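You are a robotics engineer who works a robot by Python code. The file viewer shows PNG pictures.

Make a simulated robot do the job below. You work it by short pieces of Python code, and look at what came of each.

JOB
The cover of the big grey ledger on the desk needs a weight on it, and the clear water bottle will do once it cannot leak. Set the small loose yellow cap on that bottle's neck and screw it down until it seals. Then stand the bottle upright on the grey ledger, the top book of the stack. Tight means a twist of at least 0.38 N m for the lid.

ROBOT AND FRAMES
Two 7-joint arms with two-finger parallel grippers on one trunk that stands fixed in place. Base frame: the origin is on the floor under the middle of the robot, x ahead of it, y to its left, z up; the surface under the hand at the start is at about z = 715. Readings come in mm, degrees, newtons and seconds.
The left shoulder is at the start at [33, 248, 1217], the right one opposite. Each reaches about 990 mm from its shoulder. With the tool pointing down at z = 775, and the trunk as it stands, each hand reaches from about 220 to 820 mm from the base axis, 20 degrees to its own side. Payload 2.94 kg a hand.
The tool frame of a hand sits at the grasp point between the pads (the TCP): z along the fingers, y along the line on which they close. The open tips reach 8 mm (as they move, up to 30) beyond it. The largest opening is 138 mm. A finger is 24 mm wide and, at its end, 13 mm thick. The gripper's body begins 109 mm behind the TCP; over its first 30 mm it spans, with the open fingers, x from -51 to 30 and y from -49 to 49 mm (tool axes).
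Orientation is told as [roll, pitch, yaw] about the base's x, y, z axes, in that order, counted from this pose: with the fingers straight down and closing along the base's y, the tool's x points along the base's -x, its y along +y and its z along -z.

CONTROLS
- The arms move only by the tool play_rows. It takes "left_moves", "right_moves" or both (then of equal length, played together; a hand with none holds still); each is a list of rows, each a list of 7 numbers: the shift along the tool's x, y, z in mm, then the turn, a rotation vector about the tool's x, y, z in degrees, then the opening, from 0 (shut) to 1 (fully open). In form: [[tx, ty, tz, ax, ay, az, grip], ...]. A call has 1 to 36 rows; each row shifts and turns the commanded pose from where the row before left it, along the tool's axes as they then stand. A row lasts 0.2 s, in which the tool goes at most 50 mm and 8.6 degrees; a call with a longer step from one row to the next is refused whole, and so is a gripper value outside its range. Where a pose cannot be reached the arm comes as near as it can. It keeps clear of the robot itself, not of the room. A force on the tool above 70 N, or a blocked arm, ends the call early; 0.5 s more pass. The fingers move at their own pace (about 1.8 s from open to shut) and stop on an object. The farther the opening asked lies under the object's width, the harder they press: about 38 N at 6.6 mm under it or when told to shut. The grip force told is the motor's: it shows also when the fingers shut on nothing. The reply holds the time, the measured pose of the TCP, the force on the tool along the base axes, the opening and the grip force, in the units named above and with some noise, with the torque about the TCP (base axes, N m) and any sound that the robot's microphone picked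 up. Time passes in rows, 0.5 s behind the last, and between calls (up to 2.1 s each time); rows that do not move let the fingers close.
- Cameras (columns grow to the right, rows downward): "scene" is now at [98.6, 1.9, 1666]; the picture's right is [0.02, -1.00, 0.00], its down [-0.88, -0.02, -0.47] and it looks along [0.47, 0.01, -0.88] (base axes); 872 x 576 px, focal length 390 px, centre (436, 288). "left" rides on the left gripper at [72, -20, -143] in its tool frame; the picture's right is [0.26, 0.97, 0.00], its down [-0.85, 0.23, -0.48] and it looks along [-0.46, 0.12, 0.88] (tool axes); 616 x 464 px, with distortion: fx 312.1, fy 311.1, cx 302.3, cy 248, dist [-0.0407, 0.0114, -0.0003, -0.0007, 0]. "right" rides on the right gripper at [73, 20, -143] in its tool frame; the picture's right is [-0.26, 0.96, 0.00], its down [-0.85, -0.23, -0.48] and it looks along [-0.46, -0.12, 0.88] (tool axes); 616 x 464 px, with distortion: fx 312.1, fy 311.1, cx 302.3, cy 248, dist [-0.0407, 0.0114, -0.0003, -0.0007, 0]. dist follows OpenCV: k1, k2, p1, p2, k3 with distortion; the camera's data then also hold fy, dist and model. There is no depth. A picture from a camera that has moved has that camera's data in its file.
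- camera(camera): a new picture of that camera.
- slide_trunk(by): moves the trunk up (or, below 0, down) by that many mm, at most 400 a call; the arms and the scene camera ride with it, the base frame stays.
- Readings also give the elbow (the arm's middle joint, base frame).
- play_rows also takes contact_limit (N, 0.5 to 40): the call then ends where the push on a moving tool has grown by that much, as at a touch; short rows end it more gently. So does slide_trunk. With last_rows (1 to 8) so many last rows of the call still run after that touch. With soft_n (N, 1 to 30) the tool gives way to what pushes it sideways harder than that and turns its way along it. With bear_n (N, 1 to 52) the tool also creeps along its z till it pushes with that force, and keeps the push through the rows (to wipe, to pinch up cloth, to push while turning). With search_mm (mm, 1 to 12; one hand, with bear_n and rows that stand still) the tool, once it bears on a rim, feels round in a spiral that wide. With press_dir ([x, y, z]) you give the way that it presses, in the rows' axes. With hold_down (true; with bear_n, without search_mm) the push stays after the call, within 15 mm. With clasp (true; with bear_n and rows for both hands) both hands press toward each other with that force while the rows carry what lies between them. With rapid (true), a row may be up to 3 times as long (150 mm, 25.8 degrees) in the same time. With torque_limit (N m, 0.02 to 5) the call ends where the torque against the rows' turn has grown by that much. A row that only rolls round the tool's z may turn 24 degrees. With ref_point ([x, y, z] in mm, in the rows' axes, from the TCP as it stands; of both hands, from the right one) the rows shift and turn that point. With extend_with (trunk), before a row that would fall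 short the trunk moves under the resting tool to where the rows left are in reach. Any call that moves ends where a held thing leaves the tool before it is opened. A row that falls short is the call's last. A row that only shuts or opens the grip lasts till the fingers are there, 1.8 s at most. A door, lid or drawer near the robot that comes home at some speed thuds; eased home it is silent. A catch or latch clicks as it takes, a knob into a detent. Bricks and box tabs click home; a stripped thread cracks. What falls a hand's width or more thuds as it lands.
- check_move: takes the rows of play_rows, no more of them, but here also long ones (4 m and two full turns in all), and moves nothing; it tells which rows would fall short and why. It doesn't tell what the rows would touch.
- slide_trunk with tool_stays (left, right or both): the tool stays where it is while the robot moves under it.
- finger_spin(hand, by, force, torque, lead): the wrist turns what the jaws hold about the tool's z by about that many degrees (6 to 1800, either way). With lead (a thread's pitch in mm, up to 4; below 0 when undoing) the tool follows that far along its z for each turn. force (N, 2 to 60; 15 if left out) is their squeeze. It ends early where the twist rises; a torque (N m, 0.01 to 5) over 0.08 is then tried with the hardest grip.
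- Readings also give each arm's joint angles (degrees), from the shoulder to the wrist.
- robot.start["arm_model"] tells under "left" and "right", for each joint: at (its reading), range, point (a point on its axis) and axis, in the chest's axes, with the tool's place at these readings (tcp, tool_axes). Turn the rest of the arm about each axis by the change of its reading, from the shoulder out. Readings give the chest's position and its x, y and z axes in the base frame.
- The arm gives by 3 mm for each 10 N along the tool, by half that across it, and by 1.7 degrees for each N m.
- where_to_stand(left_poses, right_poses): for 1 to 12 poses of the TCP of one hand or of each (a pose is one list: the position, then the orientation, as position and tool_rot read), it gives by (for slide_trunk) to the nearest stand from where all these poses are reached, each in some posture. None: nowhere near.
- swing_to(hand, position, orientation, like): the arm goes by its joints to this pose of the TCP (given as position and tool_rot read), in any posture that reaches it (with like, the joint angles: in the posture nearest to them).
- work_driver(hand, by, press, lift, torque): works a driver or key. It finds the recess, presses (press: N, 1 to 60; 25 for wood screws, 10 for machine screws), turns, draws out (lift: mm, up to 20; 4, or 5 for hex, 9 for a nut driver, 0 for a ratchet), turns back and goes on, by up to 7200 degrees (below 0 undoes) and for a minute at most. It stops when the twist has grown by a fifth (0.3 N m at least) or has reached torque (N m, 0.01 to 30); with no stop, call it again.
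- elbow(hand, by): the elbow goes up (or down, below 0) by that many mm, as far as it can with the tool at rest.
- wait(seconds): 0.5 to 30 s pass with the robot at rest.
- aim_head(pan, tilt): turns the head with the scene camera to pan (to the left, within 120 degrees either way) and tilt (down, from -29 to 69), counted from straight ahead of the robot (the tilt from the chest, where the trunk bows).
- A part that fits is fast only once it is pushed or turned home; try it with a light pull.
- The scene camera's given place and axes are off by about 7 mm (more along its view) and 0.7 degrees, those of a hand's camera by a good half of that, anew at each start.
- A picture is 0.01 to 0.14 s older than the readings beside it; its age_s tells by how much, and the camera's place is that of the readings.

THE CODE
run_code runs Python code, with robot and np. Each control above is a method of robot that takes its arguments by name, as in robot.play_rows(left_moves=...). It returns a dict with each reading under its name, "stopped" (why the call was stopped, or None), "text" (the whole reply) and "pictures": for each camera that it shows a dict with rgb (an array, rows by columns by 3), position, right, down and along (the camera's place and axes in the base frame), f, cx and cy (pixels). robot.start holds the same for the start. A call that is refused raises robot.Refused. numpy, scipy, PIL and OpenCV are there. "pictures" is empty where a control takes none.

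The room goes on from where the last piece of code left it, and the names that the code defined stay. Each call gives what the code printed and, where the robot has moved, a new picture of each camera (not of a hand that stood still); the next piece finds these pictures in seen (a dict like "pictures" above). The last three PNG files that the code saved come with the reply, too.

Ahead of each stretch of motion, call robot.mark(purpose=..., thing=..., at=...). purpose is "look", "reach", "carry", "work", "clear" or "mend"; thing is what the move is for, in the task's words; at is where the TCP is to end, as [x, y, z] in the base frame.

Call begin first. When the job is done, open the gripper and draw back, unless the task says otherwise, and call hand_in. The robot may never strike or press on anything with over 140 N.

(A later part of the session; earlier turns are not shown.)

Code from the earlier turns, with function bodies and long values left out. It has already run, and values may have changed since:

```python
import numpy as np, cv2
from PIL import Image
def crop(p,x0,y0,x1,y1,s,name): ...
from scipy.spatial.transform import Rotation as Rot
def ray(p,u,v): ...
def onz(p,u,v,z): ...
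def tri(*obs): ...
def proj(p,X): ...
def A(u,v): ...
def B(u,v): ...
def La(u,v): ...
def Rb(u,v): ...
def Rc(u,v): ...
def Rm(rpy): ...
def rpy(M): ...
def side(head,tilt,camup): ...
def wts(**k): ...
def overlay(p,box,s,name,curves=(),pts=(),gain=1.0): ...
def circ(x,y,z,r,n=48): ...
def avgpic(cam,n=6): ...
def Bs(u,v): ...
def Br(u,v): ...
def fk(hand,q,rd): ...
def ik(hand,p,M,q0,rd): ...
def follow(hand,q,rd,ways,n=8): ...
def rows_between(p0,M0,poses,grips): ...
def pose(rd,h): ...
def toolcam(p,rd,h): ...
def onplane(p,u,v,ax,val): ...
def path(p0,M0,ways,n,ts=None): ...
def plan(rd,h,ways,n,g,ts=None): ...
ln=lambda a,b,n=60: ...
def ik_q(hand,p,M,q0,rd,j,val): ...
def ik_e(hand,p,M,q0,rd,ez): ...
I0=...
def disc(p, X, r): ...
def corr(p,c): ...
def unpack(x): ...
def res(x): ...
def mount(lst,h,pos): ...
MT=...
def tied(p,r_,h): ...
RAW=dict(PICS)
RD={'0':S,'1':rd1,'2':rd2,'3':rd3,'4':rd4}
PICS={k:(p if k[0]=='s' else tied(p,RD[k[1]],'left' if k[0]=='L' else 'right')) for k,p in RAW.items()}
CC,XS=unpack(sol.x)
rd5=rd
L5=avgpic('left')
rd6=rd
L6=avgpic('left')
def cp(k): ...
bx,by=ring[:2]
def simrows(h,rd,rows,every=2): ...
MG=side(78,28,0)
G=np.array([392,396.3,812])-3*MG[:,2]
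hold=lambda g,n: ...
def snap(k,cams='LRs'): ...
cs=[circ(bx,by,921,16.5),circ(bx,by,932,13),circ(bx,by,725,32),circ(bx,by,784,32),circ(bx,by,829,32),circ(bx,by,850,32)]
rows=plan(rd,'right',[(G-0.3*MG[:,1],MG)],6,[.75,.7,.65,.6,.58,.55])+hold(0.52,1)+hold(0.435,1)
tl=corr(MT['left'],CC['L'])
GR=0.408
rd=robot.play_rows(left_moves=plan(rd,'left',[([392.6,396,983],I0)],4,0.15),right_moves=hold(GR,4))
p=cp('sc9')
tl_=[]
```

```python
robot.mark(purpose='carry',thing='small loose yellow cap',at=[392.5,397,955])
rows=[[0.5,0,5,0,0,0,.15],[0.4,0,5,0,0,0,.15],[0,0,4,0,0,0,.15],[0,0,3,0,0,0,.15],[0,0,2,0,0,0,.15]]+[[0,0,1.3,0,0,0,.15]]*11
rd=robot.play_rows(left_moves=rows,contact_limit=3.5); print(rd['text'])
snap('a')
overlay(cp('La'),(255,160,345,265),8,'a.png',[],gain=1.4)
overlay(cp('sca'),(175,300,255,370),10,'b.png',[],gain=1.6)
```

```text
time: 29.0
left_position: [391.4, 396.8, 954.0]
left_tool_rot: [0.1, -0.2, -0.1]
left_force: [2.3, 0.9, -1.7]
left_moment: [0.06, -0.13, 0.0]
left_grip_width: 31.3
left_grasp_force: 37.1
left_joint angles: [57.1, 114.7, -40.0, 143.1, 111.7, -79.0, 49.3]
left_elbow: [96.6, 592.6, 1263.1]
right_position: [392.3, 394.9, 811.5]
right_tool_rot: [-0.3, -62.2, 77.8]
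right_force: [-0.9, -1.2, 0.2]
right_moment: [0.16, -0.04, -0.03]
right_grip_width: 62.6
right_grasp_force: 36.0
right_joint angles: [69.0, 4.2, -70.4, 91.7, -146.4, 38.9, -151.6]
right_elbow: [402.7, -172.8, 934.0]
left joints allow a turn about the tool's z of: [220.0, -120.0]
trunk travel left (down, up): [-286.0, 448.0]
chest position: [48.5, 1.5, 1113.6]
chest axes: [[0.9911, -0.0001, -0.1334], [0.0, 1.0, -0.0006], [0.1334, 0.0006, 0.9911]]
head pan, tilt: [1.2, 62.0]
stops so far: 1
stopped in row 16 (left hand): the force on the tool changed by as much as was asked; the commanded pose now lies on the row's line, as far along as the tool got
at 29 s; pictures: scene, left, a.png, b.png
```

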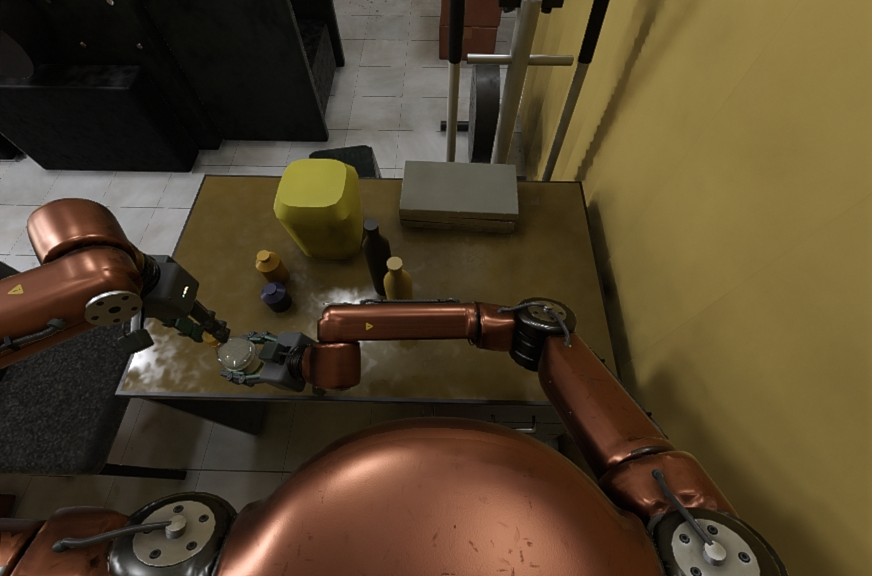

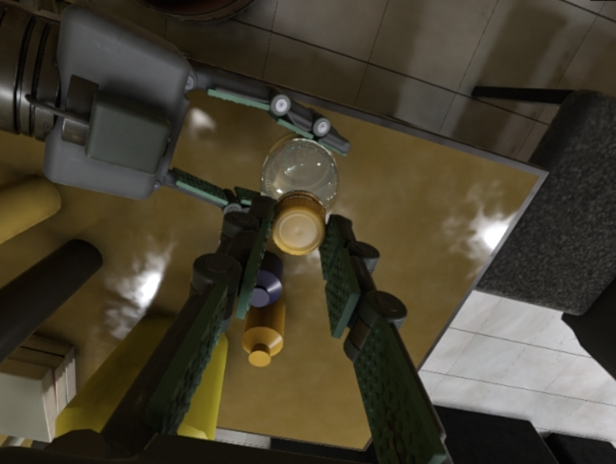

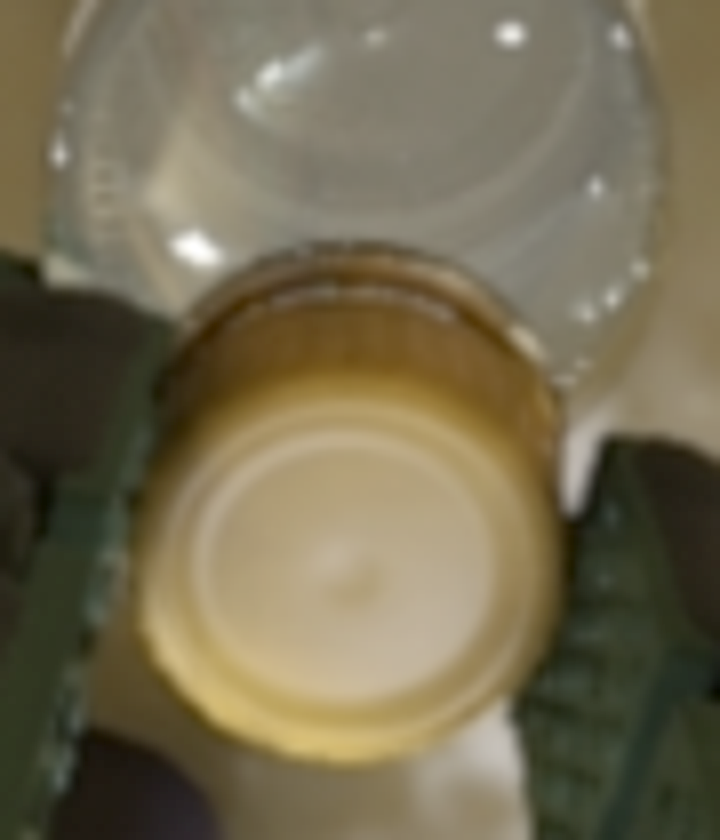

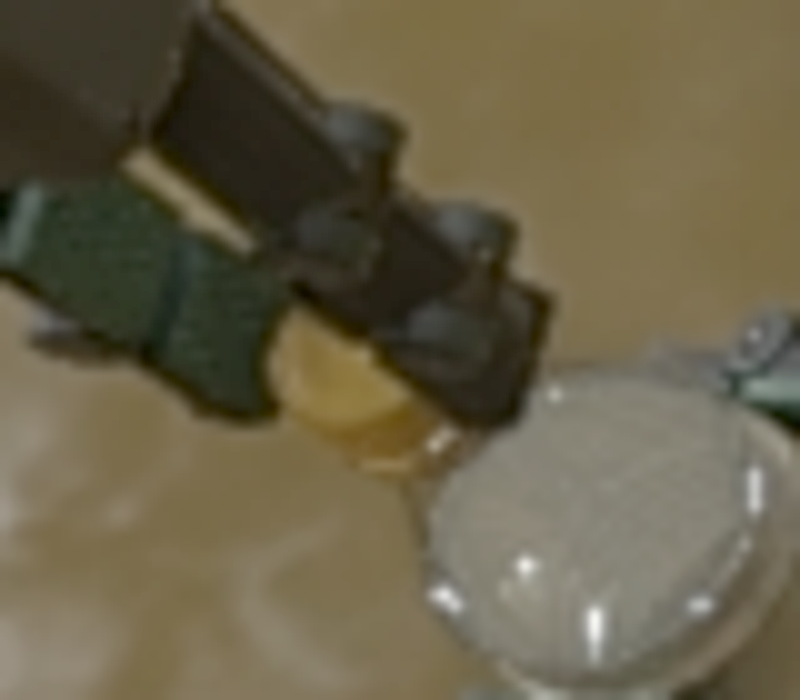

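```python
robot.mark(purpose='work',thing='small loose yellow cap',at=[392,396.8,952])
angs=[6,12]+[16]*11+[10,6]
rows=[[-0.6 if i==0 else 0,0,0,0,0,a,.15] for i,a in enumerate(angs)]
c=robot.check_move(left_moves=rows)['text']; print(sum(angs),c)
if 'every row' in c:
    rd=robot.play_rows(left_moves=rows,bear_n=5,torque_limit=0.3); print(rd['text'])
    snap('b')
    overlay(cp('Lb'),(255,160,345,265),8,'a.png',[],gain=1.4)
    overlay(cp('scb'),(175,300,255,370),10,'b.png',[],gain=1.6)
```

```text
210 every row is in reach
time: 32.6
left_position: [392.4, 396.4, 950.4]
left_tool_rot: [-0.1, 0.1, 150.2]
left_force: [-1.5, 2.4, 3.5]
left_moment: [0.2, -0.01, 0.04]
left_grip_width: 31.3
left_grasp_force: 37.2
left_joint angles: [56.7, 114.4, -40.0, 142.9, 111.4, -79.0, -160.5]
left_elbow: [97.4, 592.7, 1264.7]
right_position: [392.7, 394.8, 811.3]
right_tool_rot: [0.3, -62.0, 77.2]
right_force: [1.4, 0.6, 1.2]
right_moment: [0.11, 0.15, -0.01]
right_grip_width: 62.6
right_grasp_force: 36.3
right_joint angles: [69.2, 4.2, -70.4, 91.5, -145.9, 38.9, -151.6]
right_elbow: [407.3, -171.3, 932.8]
left joints allow a turn about the tool's z of: [10.0, -330.0]
trunk travel left (down, up): [-286.0, 448.0]
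chest position: [48.2, 1.4, 1113.6]
chest axes: [[0.9911, 0.0, -0.1331], [0.0, 1.0, -0.0004], [0.1331, 0.0004, 0.9911]]
head pan, tilt: [1.2, 62.0]
stops so far: 1
at 33 s; pictures: scene, left, a.png, b.png
```

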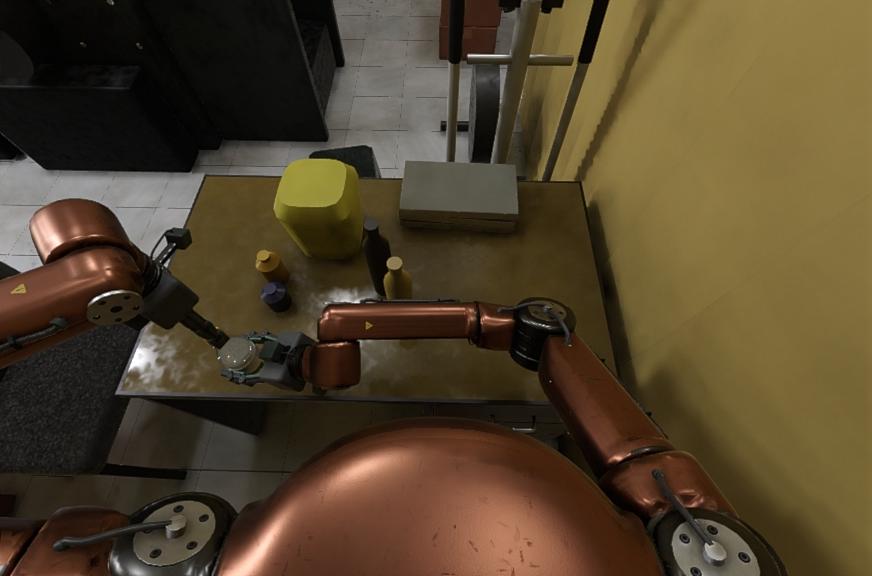

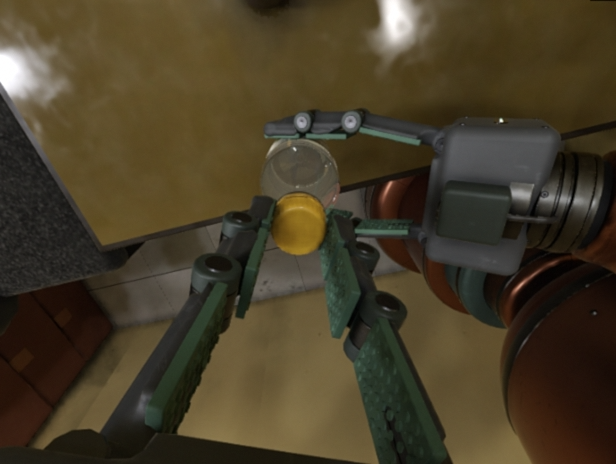

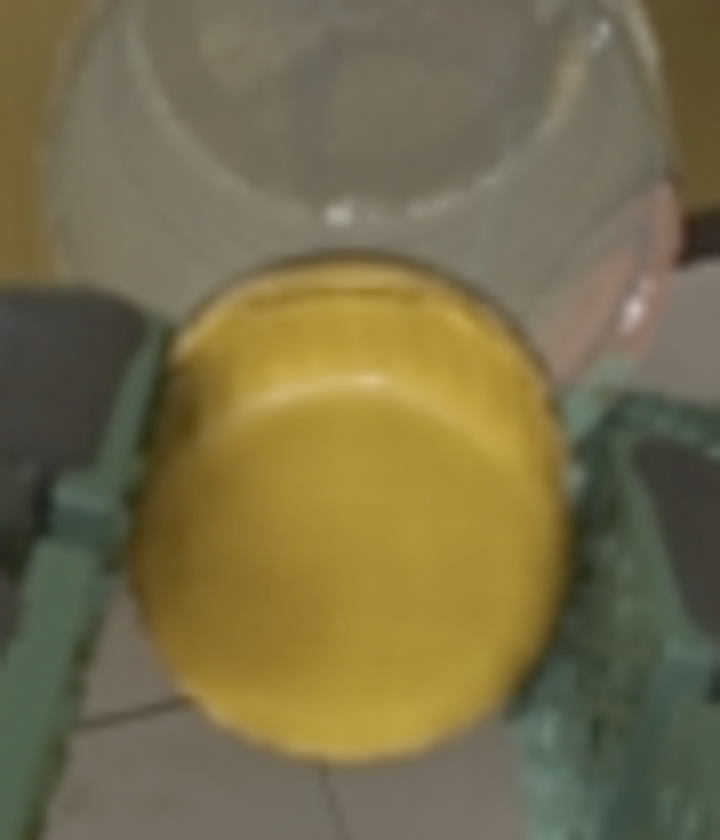

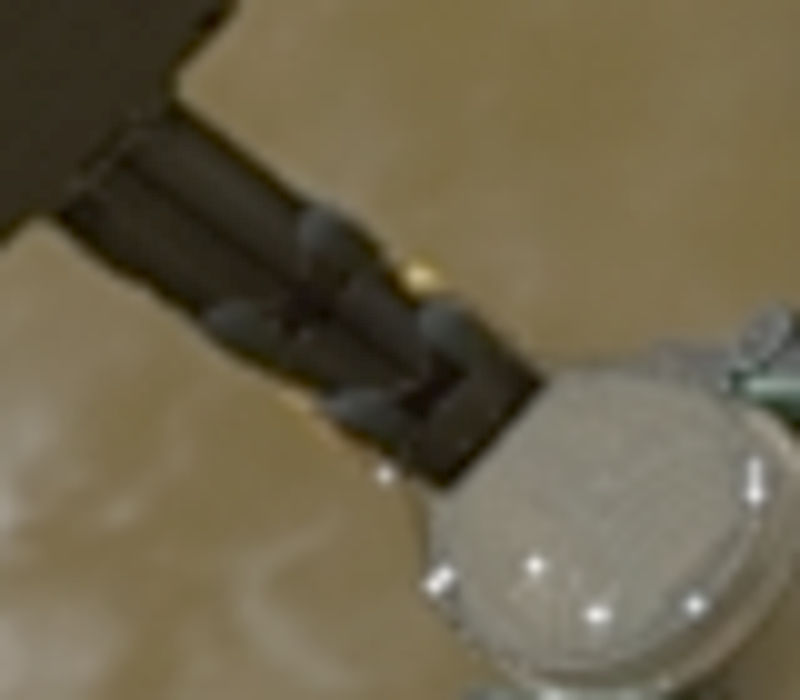

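```python
robot.mark(purpose='work',thing='small loose yellow cap',at=[392.2,396.7,950])
rows=[[0,0,-1.5,0,0,0,.15],[0,0,0,0,0,0,.30]]+[[0,0,0,0,0,-a,.30] for a in [10,20,23,23,23,23,23,23,12]]
rd=robot.play_rows(left_moves=rows); print(rd['stopped'],rd['left_position'],rd['left_tool_rot'],rd['left_force'],rd['left_grip_width'])
snap('c')
overlay(cp('Lc'),(245,160,355,265),8,'a.png',[],gain=1.4)
overlay(cp('scc'),(175,300,255,370),10,'b.png',[],gain=1.6)
```

```text
None [392.1, 396.2, 952.1] [0.1, -0.1, -29.7] [-0.1, 0.0, 0.6] 40.9
at 35 s; pictures: scene, left, a.png, b.png
```

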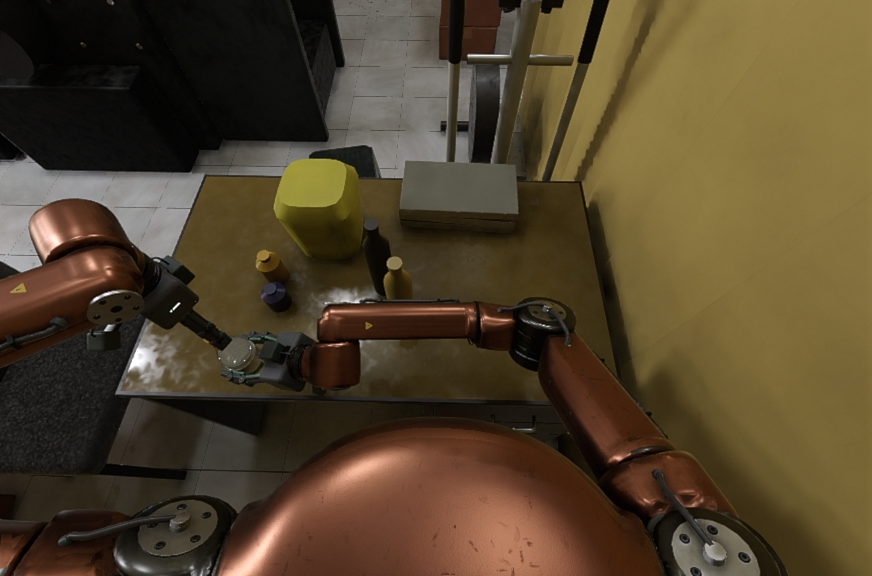

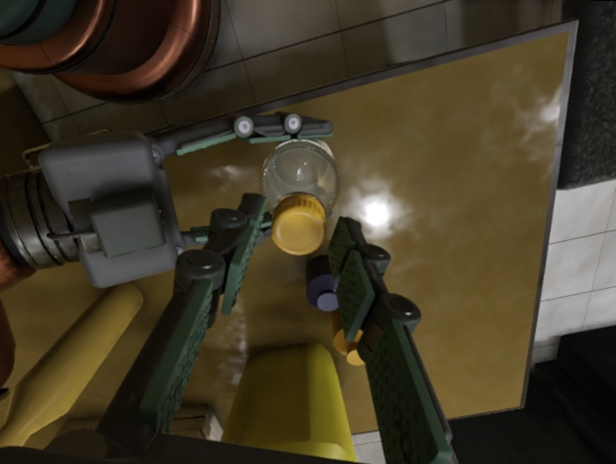

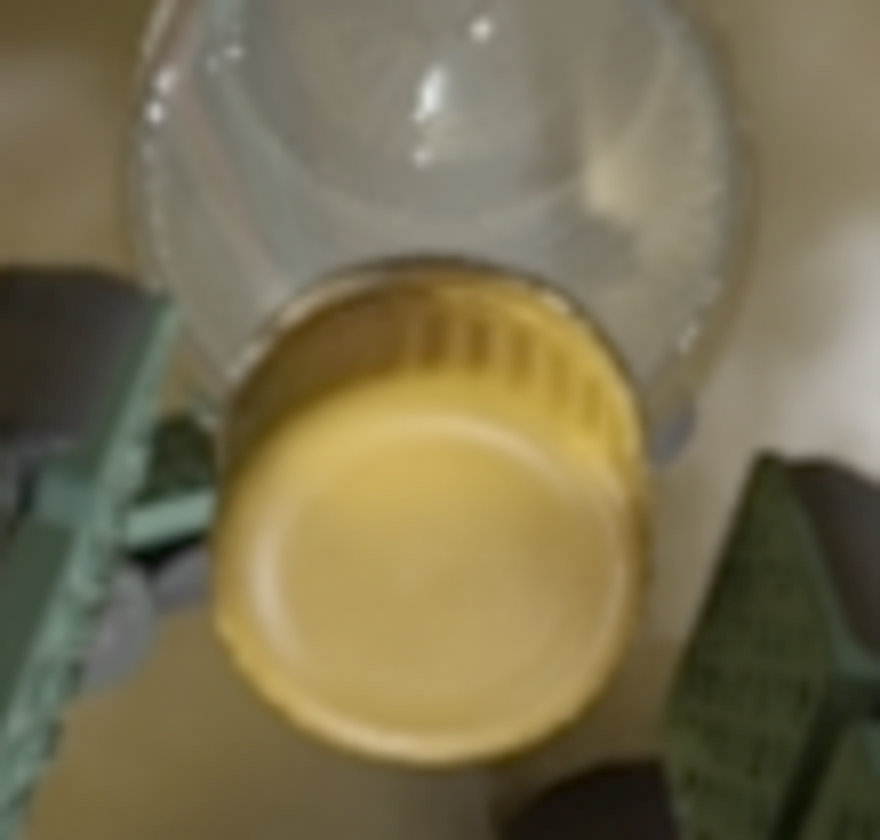

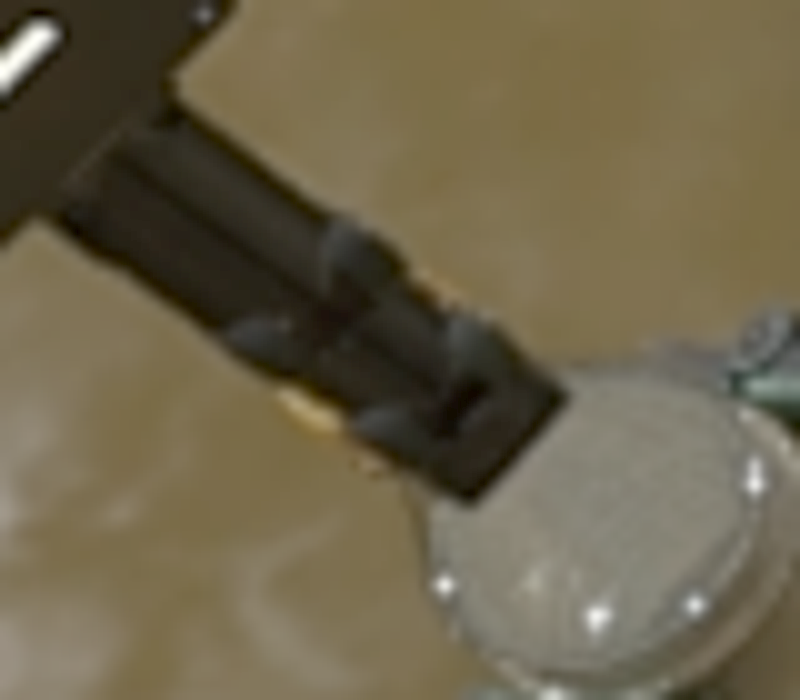

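```python
robot.mark(purpose='work',thing='small loose yellow cap',at=[392.1,396.2,951])
rd=robot.finger_spin(hand='left',by=540,force=20,torque=0.5,lead=2.5); print(rd['text'])
snap('d')
overlay(cp('Ld'),(245,160,355,265),8,'a.png',[],gain=1.4)
overlay(cp('scd'),(175,300,255,370),10,'b.png',[],gain=1.6)
Image.fromarray(np.hstack([RAW['R9']['rgb'][:360,180:480],RAW['Rd']['rgb'][:360,180:480]]).astype(np.uint8)).resize((1200,720)).save('c.png')
```

```text
time: 44.2
left_position: [392.5, 395.5, 950.2]
left_tool_rot: [0.0, 0.1, -23.4]
left_force: [0.2, 0.3, -0.8]
left_mean force: [-0.19, 0.16, 1.04]
left_moment: [0.0, 0.02, -0.04]
left_grip_width: 46.4
left_grasp_force: 0.1
left_joint angles: [46.6, 115.2, -30.4, 142.4, 112.2, -77.7, 25.5]
left_elbow: [97.9, 587.1, 1269.5]
right_position: [392.5, 394.5, 811.3]
right_tool_rot: [0.2, -61.7, 77.5]
right_force: [-0.1, -0.2, 0.2]
right_mean force: [0.57, 0.32, 1.27]
right_moment: [0.0, 0.05, -0.03]
right_grip_width: 62.6
right_grasp_force: 36.2
right_joint angles: [69.3, 4.3, -70.5, 91.6, -145.8, 39.0, -151.7]
right_elbow: [405.6, -171.1, 935.4]
trunk travel left (down, up): [-286.0, 448.0]
chest position: [48.4, 1.3, 1113.6]
chest axes: [[0.9911, -0.0001, -0.1332], [0.0, 1.0, -0.0004], [0.1332, 0.0004, 0.9911]]
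head pan, tilt: [1.2, 62.0]
stops so far: 1
fingers rolled: 46.0
strokes: 2
stopped: the twist at the wrist rose to the torque asked for
at 44 s; pictures: scene, left, a.png, b.png, c.png
```

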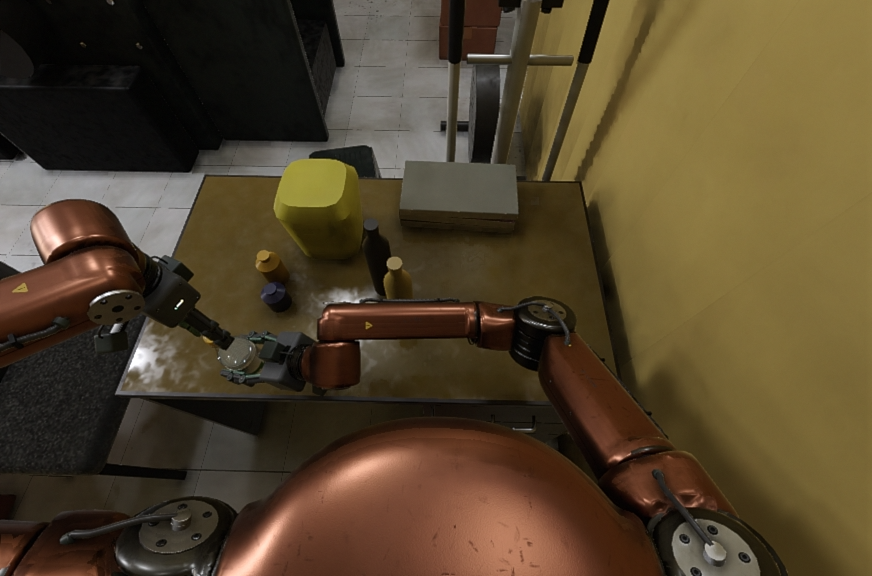

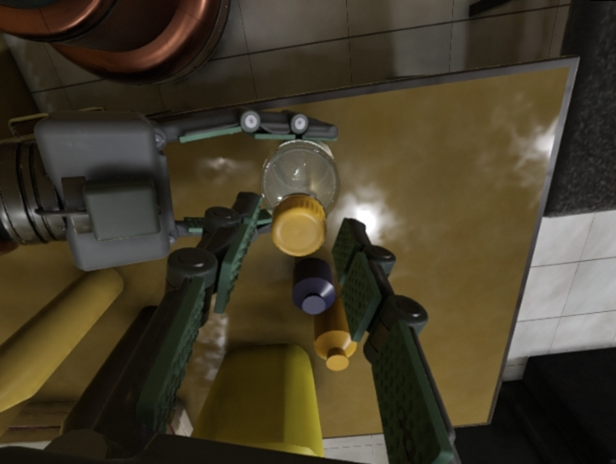

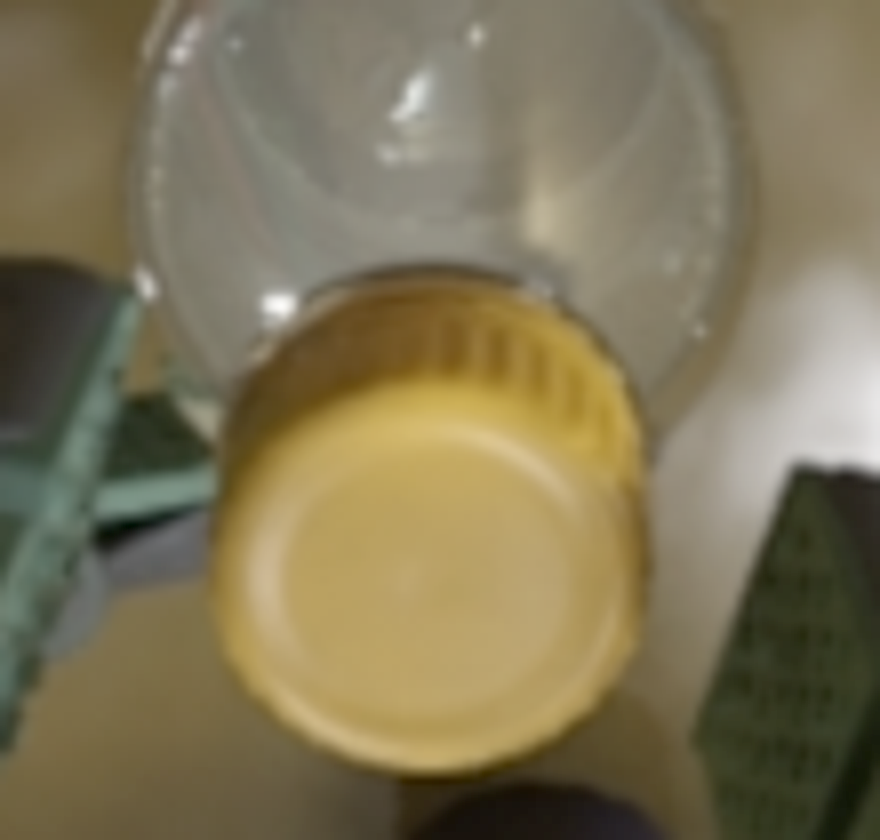

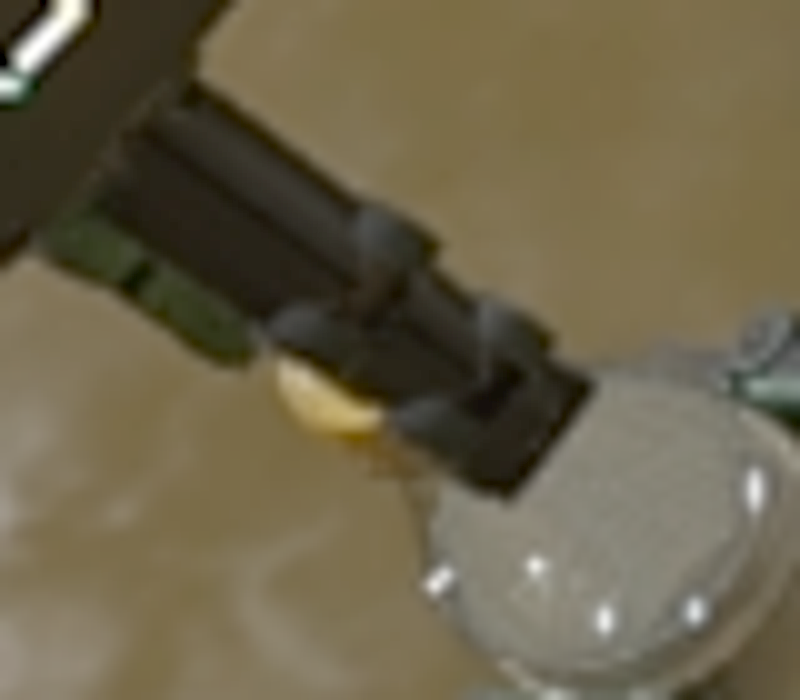

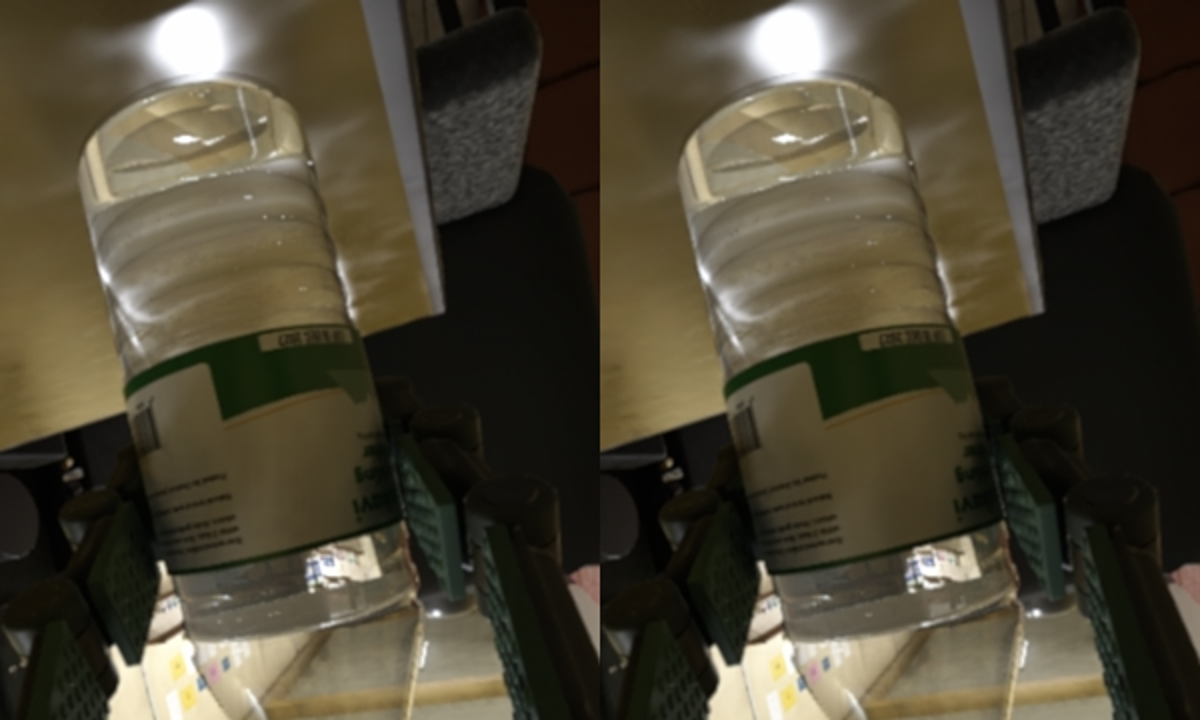

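```python
robot.mark(purpose='work',thing='small loose yellow cap',at=[392.5,395.5,953.7])
rd=robot.play_rows(left_moves=[[0,0,-3.5,0,0,0,.28],[0,0,0,0,0,0,.1]]); print(rd['stopped'],rd['left_position'],rd['left_tool_rot'],rd['left_force'],rd['left_moment'],rd['left_grip_width'],rd['left_grasp_force'])
rd=robot.play_rows(left_moves=[[0,0,0,0,0,0.6,.1]]*36,torque_limit=0.46); print(rd['text'])
snap('e','L')
overlay(cp('Le'),(245,160,355,265),8,'a.png',[],gain=1.4)
```

```text
None [391.4, 395.5, 953.3] [0.0, 0.0, -23.3] [1.2, 1.4, 0.4] [-0.01, -0.06, 0.01] 31.9 38.1
time: 47.6
left_position: [391.2, 396.7, 953.1]
left_tool_rot: [-0.3, -0.2, -24.9]
left_force: [0.7, -0.4, 0.7]
left_moment: [-0.1, 0.03, 0.16]
left_grip_width: 31.9
left_grasp_force: 37.8
left_joint angles: [46.9, 115.6, -30.3, 142.0, 113.0, -77.7, 23.5]
left_elbow: [96.4, 585.2, 1271.9]
right_position: [393.2, 394.7, 811.4]
right_tool_rot: [-0.3, -61.8, 76.7]
right_force: [-0.8, -1.4, 1.8]
right_moment: [0.03, 0.06, -0.11]
right_grip_width: 62.6
right_grasp_force: 36.0
right_joint angles: [68.4, 3.8, -69.9, 92.1, -148.0, 40.6, -150.5]
right_elbow: [402.6, -172.5, 931.8]
left joints allow a turn about the tool's z of: [190.0, -150.0]
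trunk travel left (down, up): [-286.0, 448.0]
chest position: [48.3, 1.3, 1113.7]
chest axes: [[0.9911, -0.0001, -0.1331], [0.0001, 1.0, -0.0003], [0.1331, 0.0003, 0.9911]]
head pan, tilt: [1.2, 62.0]
stops so far: 1
stopped in row 5 (left hand): the torque grew by the amount asked; the commanded pose is now the measured one
at 48 s; pictures: scene, left, a.png
```

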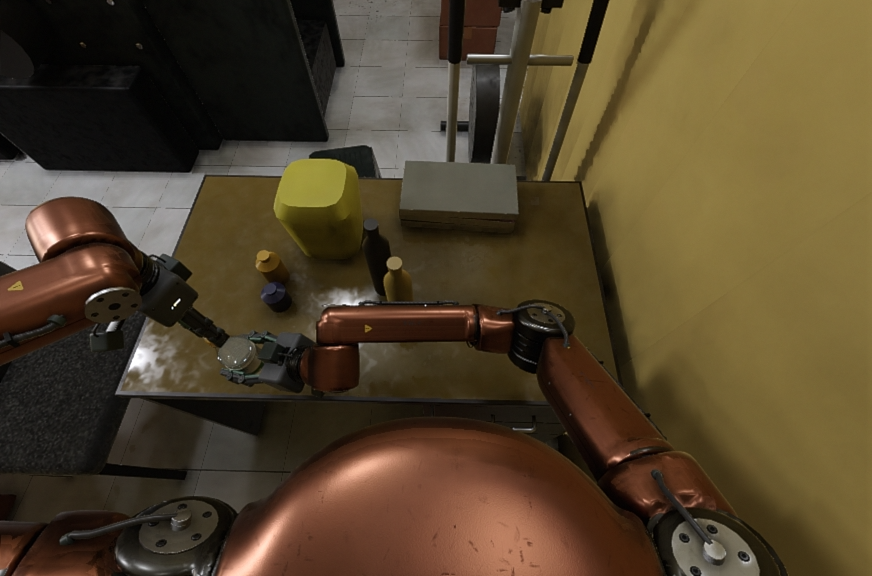

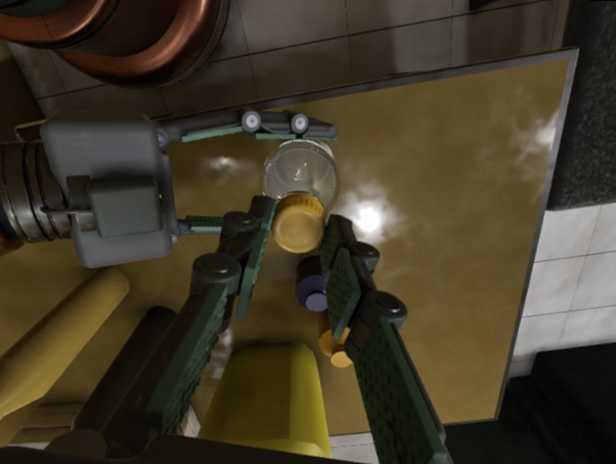

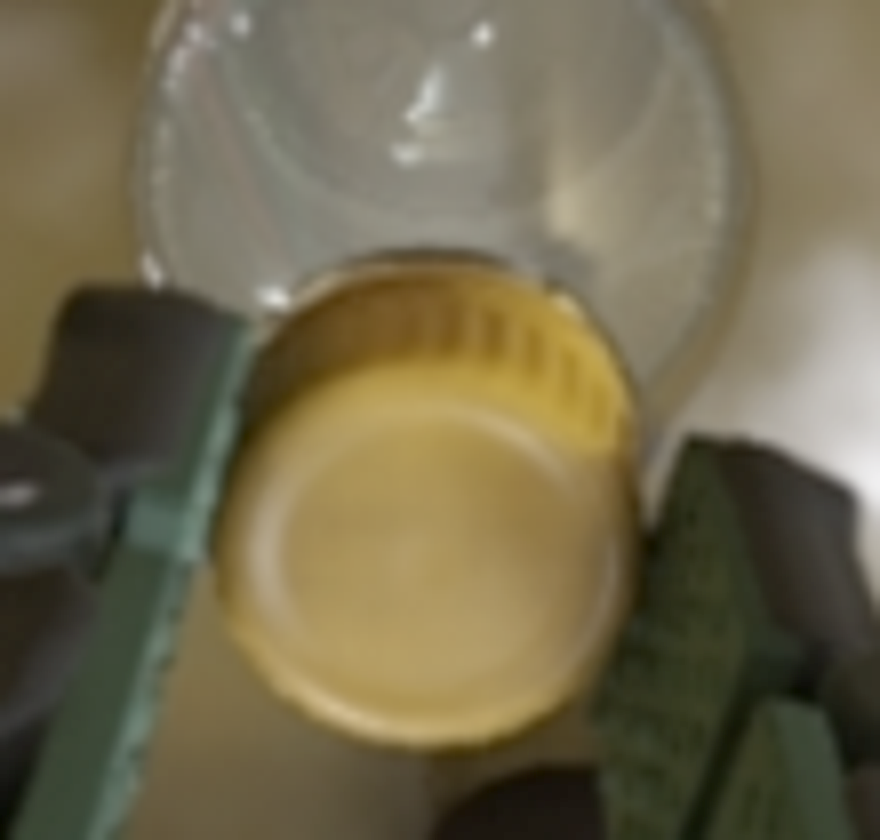

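```python
overlay(cp('scd'),(265,145,535,270),4,'a.png',gain=1.6)
overlay(cp('R3'),(0,170,400,380),3,'b.png',gain=1.6)
print('NR',tri((cp('R0'),*Br(95,378)[1:]),(cp('sc0'),*Bs(960,457)[1:]),(cp('R3'),4,224),(cp('R1'),215,351)))
print('NL',tri((cp('R0'),*Br(995,203)[1:]),(cp('sc0'),*Bs(108,421)[1:]),(cp('R1'),388,319),(cp('L7'),76,347)))
print('FR',tri((cp('R0'),*Br(255,714)[1:]),(cp('sc0'),*Bs(942,97)[1:]),(cp('R3'),6,291),(cp('R1'),246,409)))
q=np.array(rd['right_joint angles']); t=28
for hd,tx,ty in ((15,865,-35),(5,872,-25),(0,876,-25),(5,880,-10)):
    print(hd,tx,ty)
    follow('right',q,rd,[([400,390,950],side(76,t,0)),([520,330,1110],side(60,t,0)),([720,170,1120],side(32,t,0)),([tx-10,ty+15,1080],side(hd+3,t,0)),([tx,ty,980],side(hd,t,0)),([tx,ty,883],side(hd,t,0))],n=5)
```

```text
NR (array([ 783.9, -188.7,  794.7]), [1.757777403493205, 1.151920228830551, 1.3522485026164948, 2.649292445707385])
NL (array([798.1, 111.3, 789.4]), [2.3274216172905753, 1.750305959032281, 0.7262483204776122, 4.320664449345334])
FR (array([ 951.7, -193.8,  794. ]), [1.2953645767887472, 1.4660346178599517, 1.6259860514474862, 1.432114129398063])
15 865 -35
   [400. 390. 950.] q [  79.7    5.7  -59.6   98.3 -137.1   52.  -149.6] err 0.0 elbow [ 436.5 -160.1 1002. ] wrist [ 345.   169.9 1070.7]
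   [ 520.  330. 1110.] q [  92.3   13.4  -45.3   94.7 -129.6   66.1 -145.5] err 0.0 elbow [ 462.8 -185.6 1102. ] wrist [ 406.5  133.5 1230.7]
   [ 720.  170. 1120.] q [  90.2   26.1  -42.6   87.5 -137.3   70.8 -140. ] err 0.0 elbow [ 466.5 -269.7 1113.7] wrist [ 527.5   49.8 1240.7]
   [ 855.  -20. 1080.] q [  82.3   38.3  -40.1   78.1 -137.    61.9 -147. ] err 0.0 elbow [ 446.7 -359.8 1090.5] wrist [ 639.2  -90.1 1200.7]
   [865. -35. 980.] q [  74.6   36.9  -42.8   78.9 -145.7   56.5 -141.1] err 0.0 elbow [ 435.4 -366.3 1038.8] wrist [ 645.8  -93.7 1100.7]
   [865. -35. 883.] q [  67.8   34.1  -45.3   76.8 -153.    49.3 -137.9] err 0.0 elbow [ 421.1 -362.4  990.3] wrist [ 645.8  -93.7 1003.7]
5 872 -25
   [400. 390. 950.] q [  79.7    5.7  -59.6   98.3 -137.1   52.  -149.6] err 0.0 elbow [ 436.5 -160.1 1002. ] wrist [ 345.   169.9 1070.7]
   [ 520.  330. 1110.] q [  92.3   13.4  -45.3   94.7 -129.6   66.1 -145.5] err 0.0 elbow [ 462.8 -185.6 1102. ] wrist [ 406.5  133.5 1230.7]
   [ 720.  170. 1120.] q [  90.2   26.1  -42.6   87.5 -137.3   70.8 -140. ] err 0.0 elbow [ 466.5 -269.7 1113.7] wrist [ 527.5   49.8 1240.7]
   [ 862.  -10. 1080.] q [  86.    33.8  -42.6   76.4 -146.9   69.5 -135.2] err 0.0 elbow [ 457.4 -325.2 1102.2] wrist [ 637.3  -41.5 1200.7]
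   [872. -25. 980.] q [  78.6   32.4  -45.9   76.8 -155.    65.  -128.8] err 0.0 elbow [ 448.9 -330.5 1050.8] wrist [ 645.9  -44.7 1100.7]
   [872. -25. 883.] q [  72.    29.7  -49.    74.7 -162.4   58.7 -124.1] err 0.0 elbow [ 436.3 -326.8 1002.6] wrist [ 645.9  -44.7 1003.7]
0 876 -25
   [400. 390. 950.] q [  79.7    5.7  -59.6   98.3 -137.1   52.  -149.6] err 0.0 elbow [ 436.5 -160.1 1002. ] wrist [ 345.   169.9 1070.7]
   [ 520.  330. 1110.] q [  92.3   13.4  -45.3   94.7 -129.6   66.1 -145.5] err 0.0 elbow [ 462.8 -185.6 1102. ] wrist [ 406.5  133.5 1230.7]
   [ 720.  170. 1120.] q [  90.2   26.1  -42.6   87.5 -137.3   70.8 -140. ] err 0.0 elbow [ 466.5 -269.7 1113.7] wrist [ 527.5   49.8 1240.7]
   [ 866.  -10. 1080.] q [  87.7   31.7  -43.7   74.6 -150.7   73.1 -130.7] err 0.0 elbow [ 461.2 -308.8 1108. ] wrist [ 639.4  -21.8 1200.7]
   [876. -25. 980.] q [  80.5   30.2  -47.2   74.7 -158.3   68.9 -124.1] err 0.0 elbow [ 453.9 -313.4 1056.9] wrist [ 649.1  -24.9 1100.7]
   [876. -25. 883.] q [  75.4   28.3  -53.    72.3 -164.    62.4 -117.2] err 0.0 elbow [ 444.9 -310.8 1018. ] wrist [ 649.1  -24.9 1003.7]
5 880 -10
   [400. 390. 950.] q [  79.7    5.7  -59.6   98.3 -137.1   52.  -149.6] err 0.0 elbow [ 436.5 -160.1 1002. ] wrist [ 345.   169.9 1070.7]
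   [ 520.  330. 1110.] q [  92.3   13.4  -45.3   94.7 -129.6   66.1 -145.5] err 0.0 elbow [ 462.8 -185.6 1102. ] wrist [ 406.5  133.5 1230.7]
   [ 720.  170. 1120.] q [  90.2   26.1  -42.6   87.5 -137.3   70.8 -140. ] err 0.0 elbow [ 466.5 -269.7 1113.7] wrist [ 527.5   49.8 1240.7]
   [ 870.    5. 1080.] q [  87.3   31.5  -43.    73.  -147.6   68.6 -135.4] err 0.0 elbow [ 461.1 -308.5 1105.4] wrist [ 645.3  -26.5 1200.7]
   [880. -10. 980.] q [  80.    30.1  -46.3   73.4 -155.6   64.2 -128.9] err 0.0 elbow [ 453.3 -313.7 1054.1] wrist [ 653.9  -29.7 1100.7]
   [880. -10. 883.] q [  73.5   27.4  -49.4   71.2 -162.7   57.8 -124.2] err 0.0 elbow [ 441.3 -309.5 1006. ] wrist [ 653.9  -29.7 1003.7]
at 48 s; pictures: a.png, b.png
```

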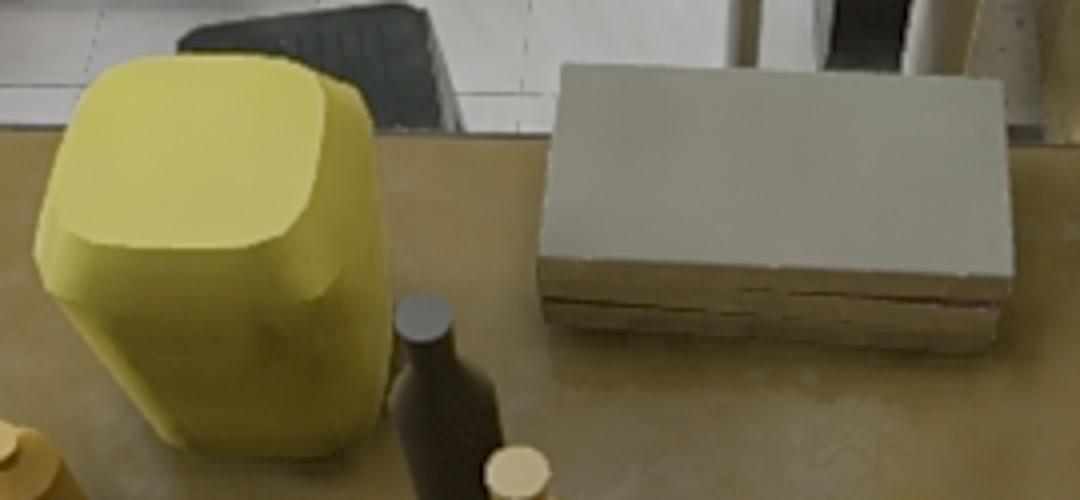

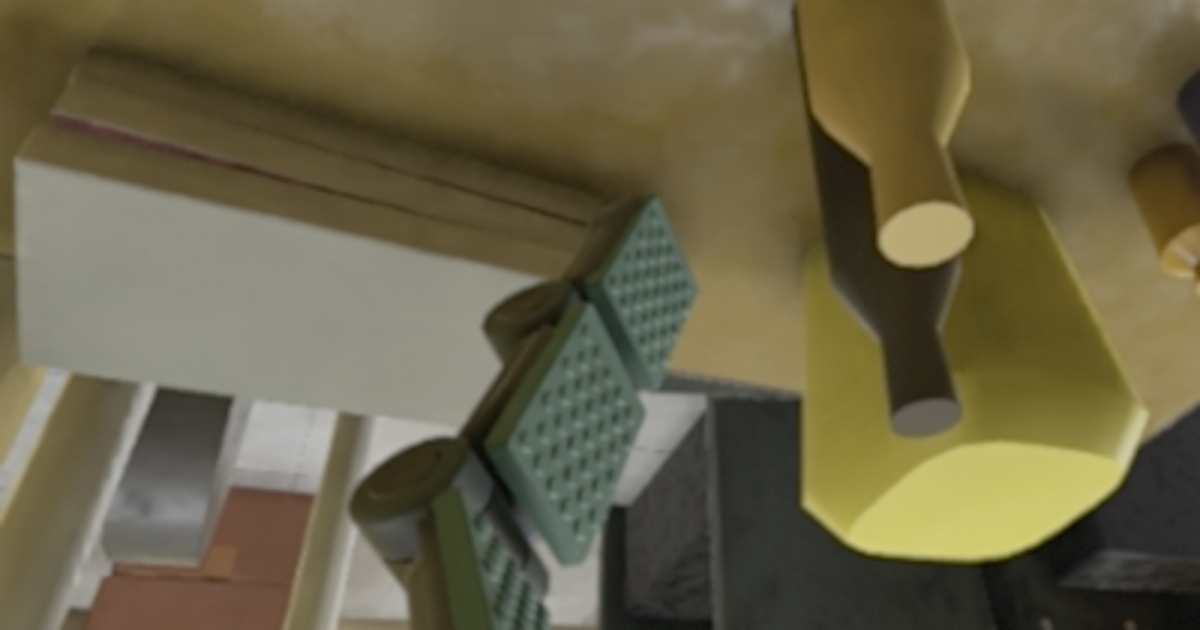

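```python
print('jug',tri((cp('scd'),308.7,207),(cp('R3'),340,317),(cp('L2'),268,401)))
P,M=pose(rd,'left'); LE=[450,530,1080]
rows=hold(0.36,1)+plan(rd,'left',[(P+[0,0,45],M),(LE,M)],9,0.45)
c=robot.check_move(left_moves=rows)['text']; print(c); simrows('left',rd,rows,2)
if 'every row' in c:
    robot.mark(purpose='clear',thing='small loose yellow cap',at=LE)
    rd=robot.play_rows(left_moves=rows); print(rd['text'])
    snap('f')
    overlay(cp('scf'),(185,310,265,380),10,'b.png',[],gain=1.6)
    u=proj(cp('Lf'),[bx,by,928])[0]; print(u)
    PG,MGr=pose(rd,'right'); h0=np.degrees(np.arctan2(MGr[1,2],MGr[0,2])); print(h0)
    hd=lambda h: Rot.from_euler('z',h-h0,degrees=True).as_matrix()@MGr
    T=np.array([876,-15,PG[2]+793-718])
    carry=plan(rd,'right',[(PG+[2,-2,90],hd(h0-1)),([480,335,1095],hd(63)),([690,170,1125],hd(35)),([855,5,1085],hd(8)),(T+[0,0,110],hd(5)),(T+[0,0,30],hd(5))],32,GR)
    simrows('right',rd,carry,1); print(robot.check_move(right_moves=carry)['text'])
```

```text
jug (array([705.6, 283.5, 906.8]), [8.463204764149356, 5.57986992520039, 3.1106338479092295])
left max step 40.0 mm 0.0 deg
every row is in reach
2 [392.2 397.2 960.5] [ 47.6 115.9 -29.6 141.6 114.3 -78.7  23.2] 0.0 el [  93.7  589.3 1271.9] wr [ 392.3  398.4 1217.4]
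4 [ 392.9  398.6 1008.7] [ 51.6 116.5 -25.2 138.  121.1 -85.3  21.7] 0.0 el [  87.8  587.  1277.3] wr [ 393.1  399.8 1265.6]
6 [ 407.5  431.7 1049.8] [ 53.2 116.8 -23.7 129.8 123.4 -91.6  15.5] 0.0 el [  85.2  586.2 1279.1] wr [ 407.7  432.9 1306.7]
8 [ 436.7  497.9 1075.4] [ 52.6 114.5 -24.5 117.  120.2 -97.8   5.5] 0.0 el [  96.2  590.5 1269.3] wr [ 436.9  499.1 1332.3]
10 [ 451.   530.4 1079.4] [  52.3  112.3  -24.9  111.   117.4 -100.4    1.1] 0.0 el [ 106.7  594.2 1259.5] wr [ 451.2  531.6 1336.3]
min elbow y 586.1655441565591
time: 50.5
left_position: [450.9, 527.9, 1080.5]
left_tool_rot: [-0.4, -0.1, -24.9]
left_force: [0.9, 0.3, 0.9]
left_moment: [-0.04, 0.01, 0.01]
left_grip_width: 62.2
left_grasp_force: 0.1
left_joint angles: [51.2, 112.5, -23.7, 110.9, 117.7, -100.4, 1.0]
left_elbow: [106.4, 594.0, 1261.4]
right_position: [393.0, 395.2, 811.9]
right_tool_rot: [-0.1, -62.0, 76.7]
right_force: [0.1, -0.3, 1.3]
right_moment: [-0.02, 0.11, 0.01]
right_grip_width: 62.4
right_grasp_force: 35.8
right_joint angles: [68.6, 3.9, -70.0, 92.0, -147.6, 40.3, -150.7]
right_elbow: [405.9, -170.6, 929.2]
left joints allow a turn about the tool's z of: [170.0, -170.0]
trunk travel left (down, up): [-286.0, 448.0]
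chest position: [48.4, 1.4, 1113.6]
chest axes: [[0.9911, -0.0001, -0.1332], [0.0, 1.0, -0.0005], [0.1332, 0.0004, 0.9911]]
head pan, tilt: [1.2, 62.0]
stops so far: 1
[145.9 128.4]
76.58674302744332
right max step 49.9 mm 5.8 deg
1 [393.2 395.  812.8] [  68.8    3.9  -69.8   92.2 -147.4   40.6 -150.7] 0.0 el [ 404.6 -169.3  930.5] wr [340.2 174.7 934.2]
2 [393.2 395.  821.1] [  69.4    4.   -69.3   92.8 -146.9   41.4 -150.5] 0.0 el [ 406.7 -168.8  934.3] wr [340.2 174.8 942.4]
3 [393.4 394.9 834.7] [  70.4    4.2  -68.3   93.7 -146.1   42.8 -150.3] 0.0 el [ 410.2 -167.7  940.6] wr [340.  174.7 956.1]
4 [393.7 394.6 853.6] [  71.8    4.3  -66.9   94.9 -145.    44.7 -149.9] 0.0 el [ 414.7 -166.1  949.4] wr [339.6 174.6 974.9]
5 [394.3 394.  877.4] [  73.6    4.4  -65.1   96.3 -143.7   47.2 -149.4] 0.0 el [ 420.  -163.8  960.8] wr [339.  174.3 998.7]
6 [395.4 393.1 905.5] [  75.8    4.6  -62.9   97.6 -142.1   50.  -148.7] 0.0 el [ 425.9 -160.6  974.9] wr [ 338.2  173.8 1026.9]
7 [400.5 389.5 941.4] [  78.6    5.   -59.8   99.  -140.    53.5 -147.8] 0.0 el [ 433.2 -158.2  994.1] wr [ 339.4  171.3 1062.7]
8 [412.5 381.5 985.5] [  82.1    6.1  -55.9  100.  -137.3   57.6 -146.8] 0.0 el [ 441.9 -158.2 1019.2] wr [ 344.2  165.4 1106.8]
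9 [ 430.5  369.5 1030.4] [  85.7    7.6  -51.8  100.2 -134.4   61.6 -145.8] 0.0 el [ 449.9 -161.3 1046.3] wr [ 352.4  156.8 1151.7]
10 [ 451.7  355.2 1067.4] [  88.6    9.5  -48.4   99.8 -132.3   64.8 -145.1] 0.0 el [ 455.8 -167.5 1069.5] wr [ 362.6  146.8 1188.7]
11 [ 474.   339.7 1090.5] [  90.2   11.3  -46.2   99.4 -131.3   67.1 -144.3] 0.0 el [ 459.6 -176.4 1084.2] wr [ 373.6  136.6 1211.7]
12 [ 497.9  322.6 1099.7] [  90.5   13.3  -45.1   99.4 -131.5   68.6 -143.4] 0.0 el [ 462.2 -188.5 1089.9] wr [ 385.8  125.6 1220.9]
13 [ 527.8  300.5 1107.1] [  90.4   15.8  -44.1   99.1 -131.9   69.9 -142.7] 0.0 el [ 464.6 -204.4 1094.3] wr [ 402.4  111.6 1228.3]
14 [ 562.   274.6 1113.4] [  90.1   18.5  -43.1   98.4 -132.3   70.9 -142.2] 0.0 el [ 466.3 -222.1 1098. ] wr [ 422.5   95.9 1234.5]
15 [ 598.6  246.1 1118.4] [  89.7   21.2  -42.2   97.3 -133.    71.7 -141.8] 0.0 el [ 467.  -240.  1101.2] wr [ 444.8   79.5 1239.5]
16 [ 635.5  216.5 1122. ] [  89.4   23.7  -41.5   95.7 -134.    72.3 -141.5] 0.0 el [ 466.9 -256.5 1103.9] wr [ 468.1   63.6 1242.9]
17 [ 670.8  187.1 1123.9] [  89.    25.8  -41.    93.8 -135.2   72.7 -141.1] 0.0 el [ 466.2 -270.5 1106.1] wr [ 491.    48.8 1244.9]
18 [ 703.2  158.3 1124.1] [  88.7   27.6  -40.7   91.8 -136.7   73.1 -140.4] 0.0 el [ 465.2 -282.1 1107.8] wr [ 512.5   35.4 1245. ]
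19 [ 737.4  125.5 1121.7] [  88.3   29.3  -40.6   89.4 -138.7   73.5 -139.4] 0.0 el [ 463.8 -293.3 1108.7] wr [ 535.9   21.2 1242.5]
20 [ 772.2   90.4 1116.6] [  87.9   30.7  -40.7   86.6 -141.2   73.6 -138.2] 0.0 el [ 462.4 -302.7 1108.8] wr [ 561.2    6.9 1237.3]
21 [ 804.9   56.6 1109.1] [  87.5   31.6  -40.9   83.2 -143.8   73.4 -136.9] 0.0 el [ 461.3 -309.  1108. ] wr [ 586.8   -6.1 1229.7]
22 [ 832.6   27.8 1099.2] [  87.1   32.   -41.3   79.9 -146.2   72.7 -135.8] 0.0 el [ 460.5 -312.2 1106. ] wr [ 610.1  -17.  1219.7]
23 [ 852.4    7.6 1087.1] [  86.5   32.   -41.6   77.2 -148.2   71.8 -135. ] 0.0 el [ 460.  -313.4 1102.2] wr [ 627.7  -24.7 1207.7]
24 [ 864.5   -4.1 1064.5] [  85.    31.8  -42.4   75.9 -150.2   70.3 -133.8] 0.0 el [ 458.8 -315.  1091.5] wr [ 638.9  -29.5 1185. ]
25 [ 872.9  -12.1 1028.3] [  82.4   31.3  -43.5   75.2 -152.9   68.  -131.9] 0.0 el [ 456.1 -317.1 1073.3] wr [ 646.8  -32.9 1148.8]
26 [875.7 -14.9 996.8] [  80.1   30.8  -44.5   75.1 -155.1   66.2 -130.4] 0.0 el [ 453.1 -318.3 1057.1] wr [ 649.5  -34.1 1117.3]
27 [875.8 -15.  972.8] [  78.3   30.3  -45.3   75.1 -156.7   64.7 -129.2] 0.0 el [ 450.4 -318.9 1044.6] wr [ 649.6  -34.2 1093.3]
28 [875.8 -15.  953. ] [  76.9   29.9  -46.    74.9 -158.1   63.5 -128.2] 0.0 el [ 447.9 -318.9 1034.5] wr [ 649.6  -34.2 1073.4]
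29 [875.8 -15.1 937.3] [  75.9   29.5  -46.5   74.7 -159.3   62.5 -127.5] 0.0 el [ 445.9 -318.6 1026.7] wr [ 649.6  -34.3 1057.8]
30 [875.8 -15.1 926.1] [  75.1   29.2  -46.9   74.4 -160.1   61.7 -127. ] 0.0 el [ 444.4 -318.2 1021.1] wr [ 649.6  -34.3 1046.5]
31 [875.8 -15.1 919.3] [  74.6   29.   -47.1   74.2 -160.6   61.3 -126.6] 0.0 el [ 443.5 -317.9 1017.8] wr [ 649.6  -34.3 1039.8]
32 [875.8 -15.1 917. ] [  74.5   29.   -47.1   74.2 -160.8   61.1 -126.5] 0.0 el [ 443.2 -317.8 1016.7] wr [ 649.6  -34.3 1037.5]
min elbow y -318.8995037065628
every row is in reach
at 50 s; pictures: scene, left, b.png
```

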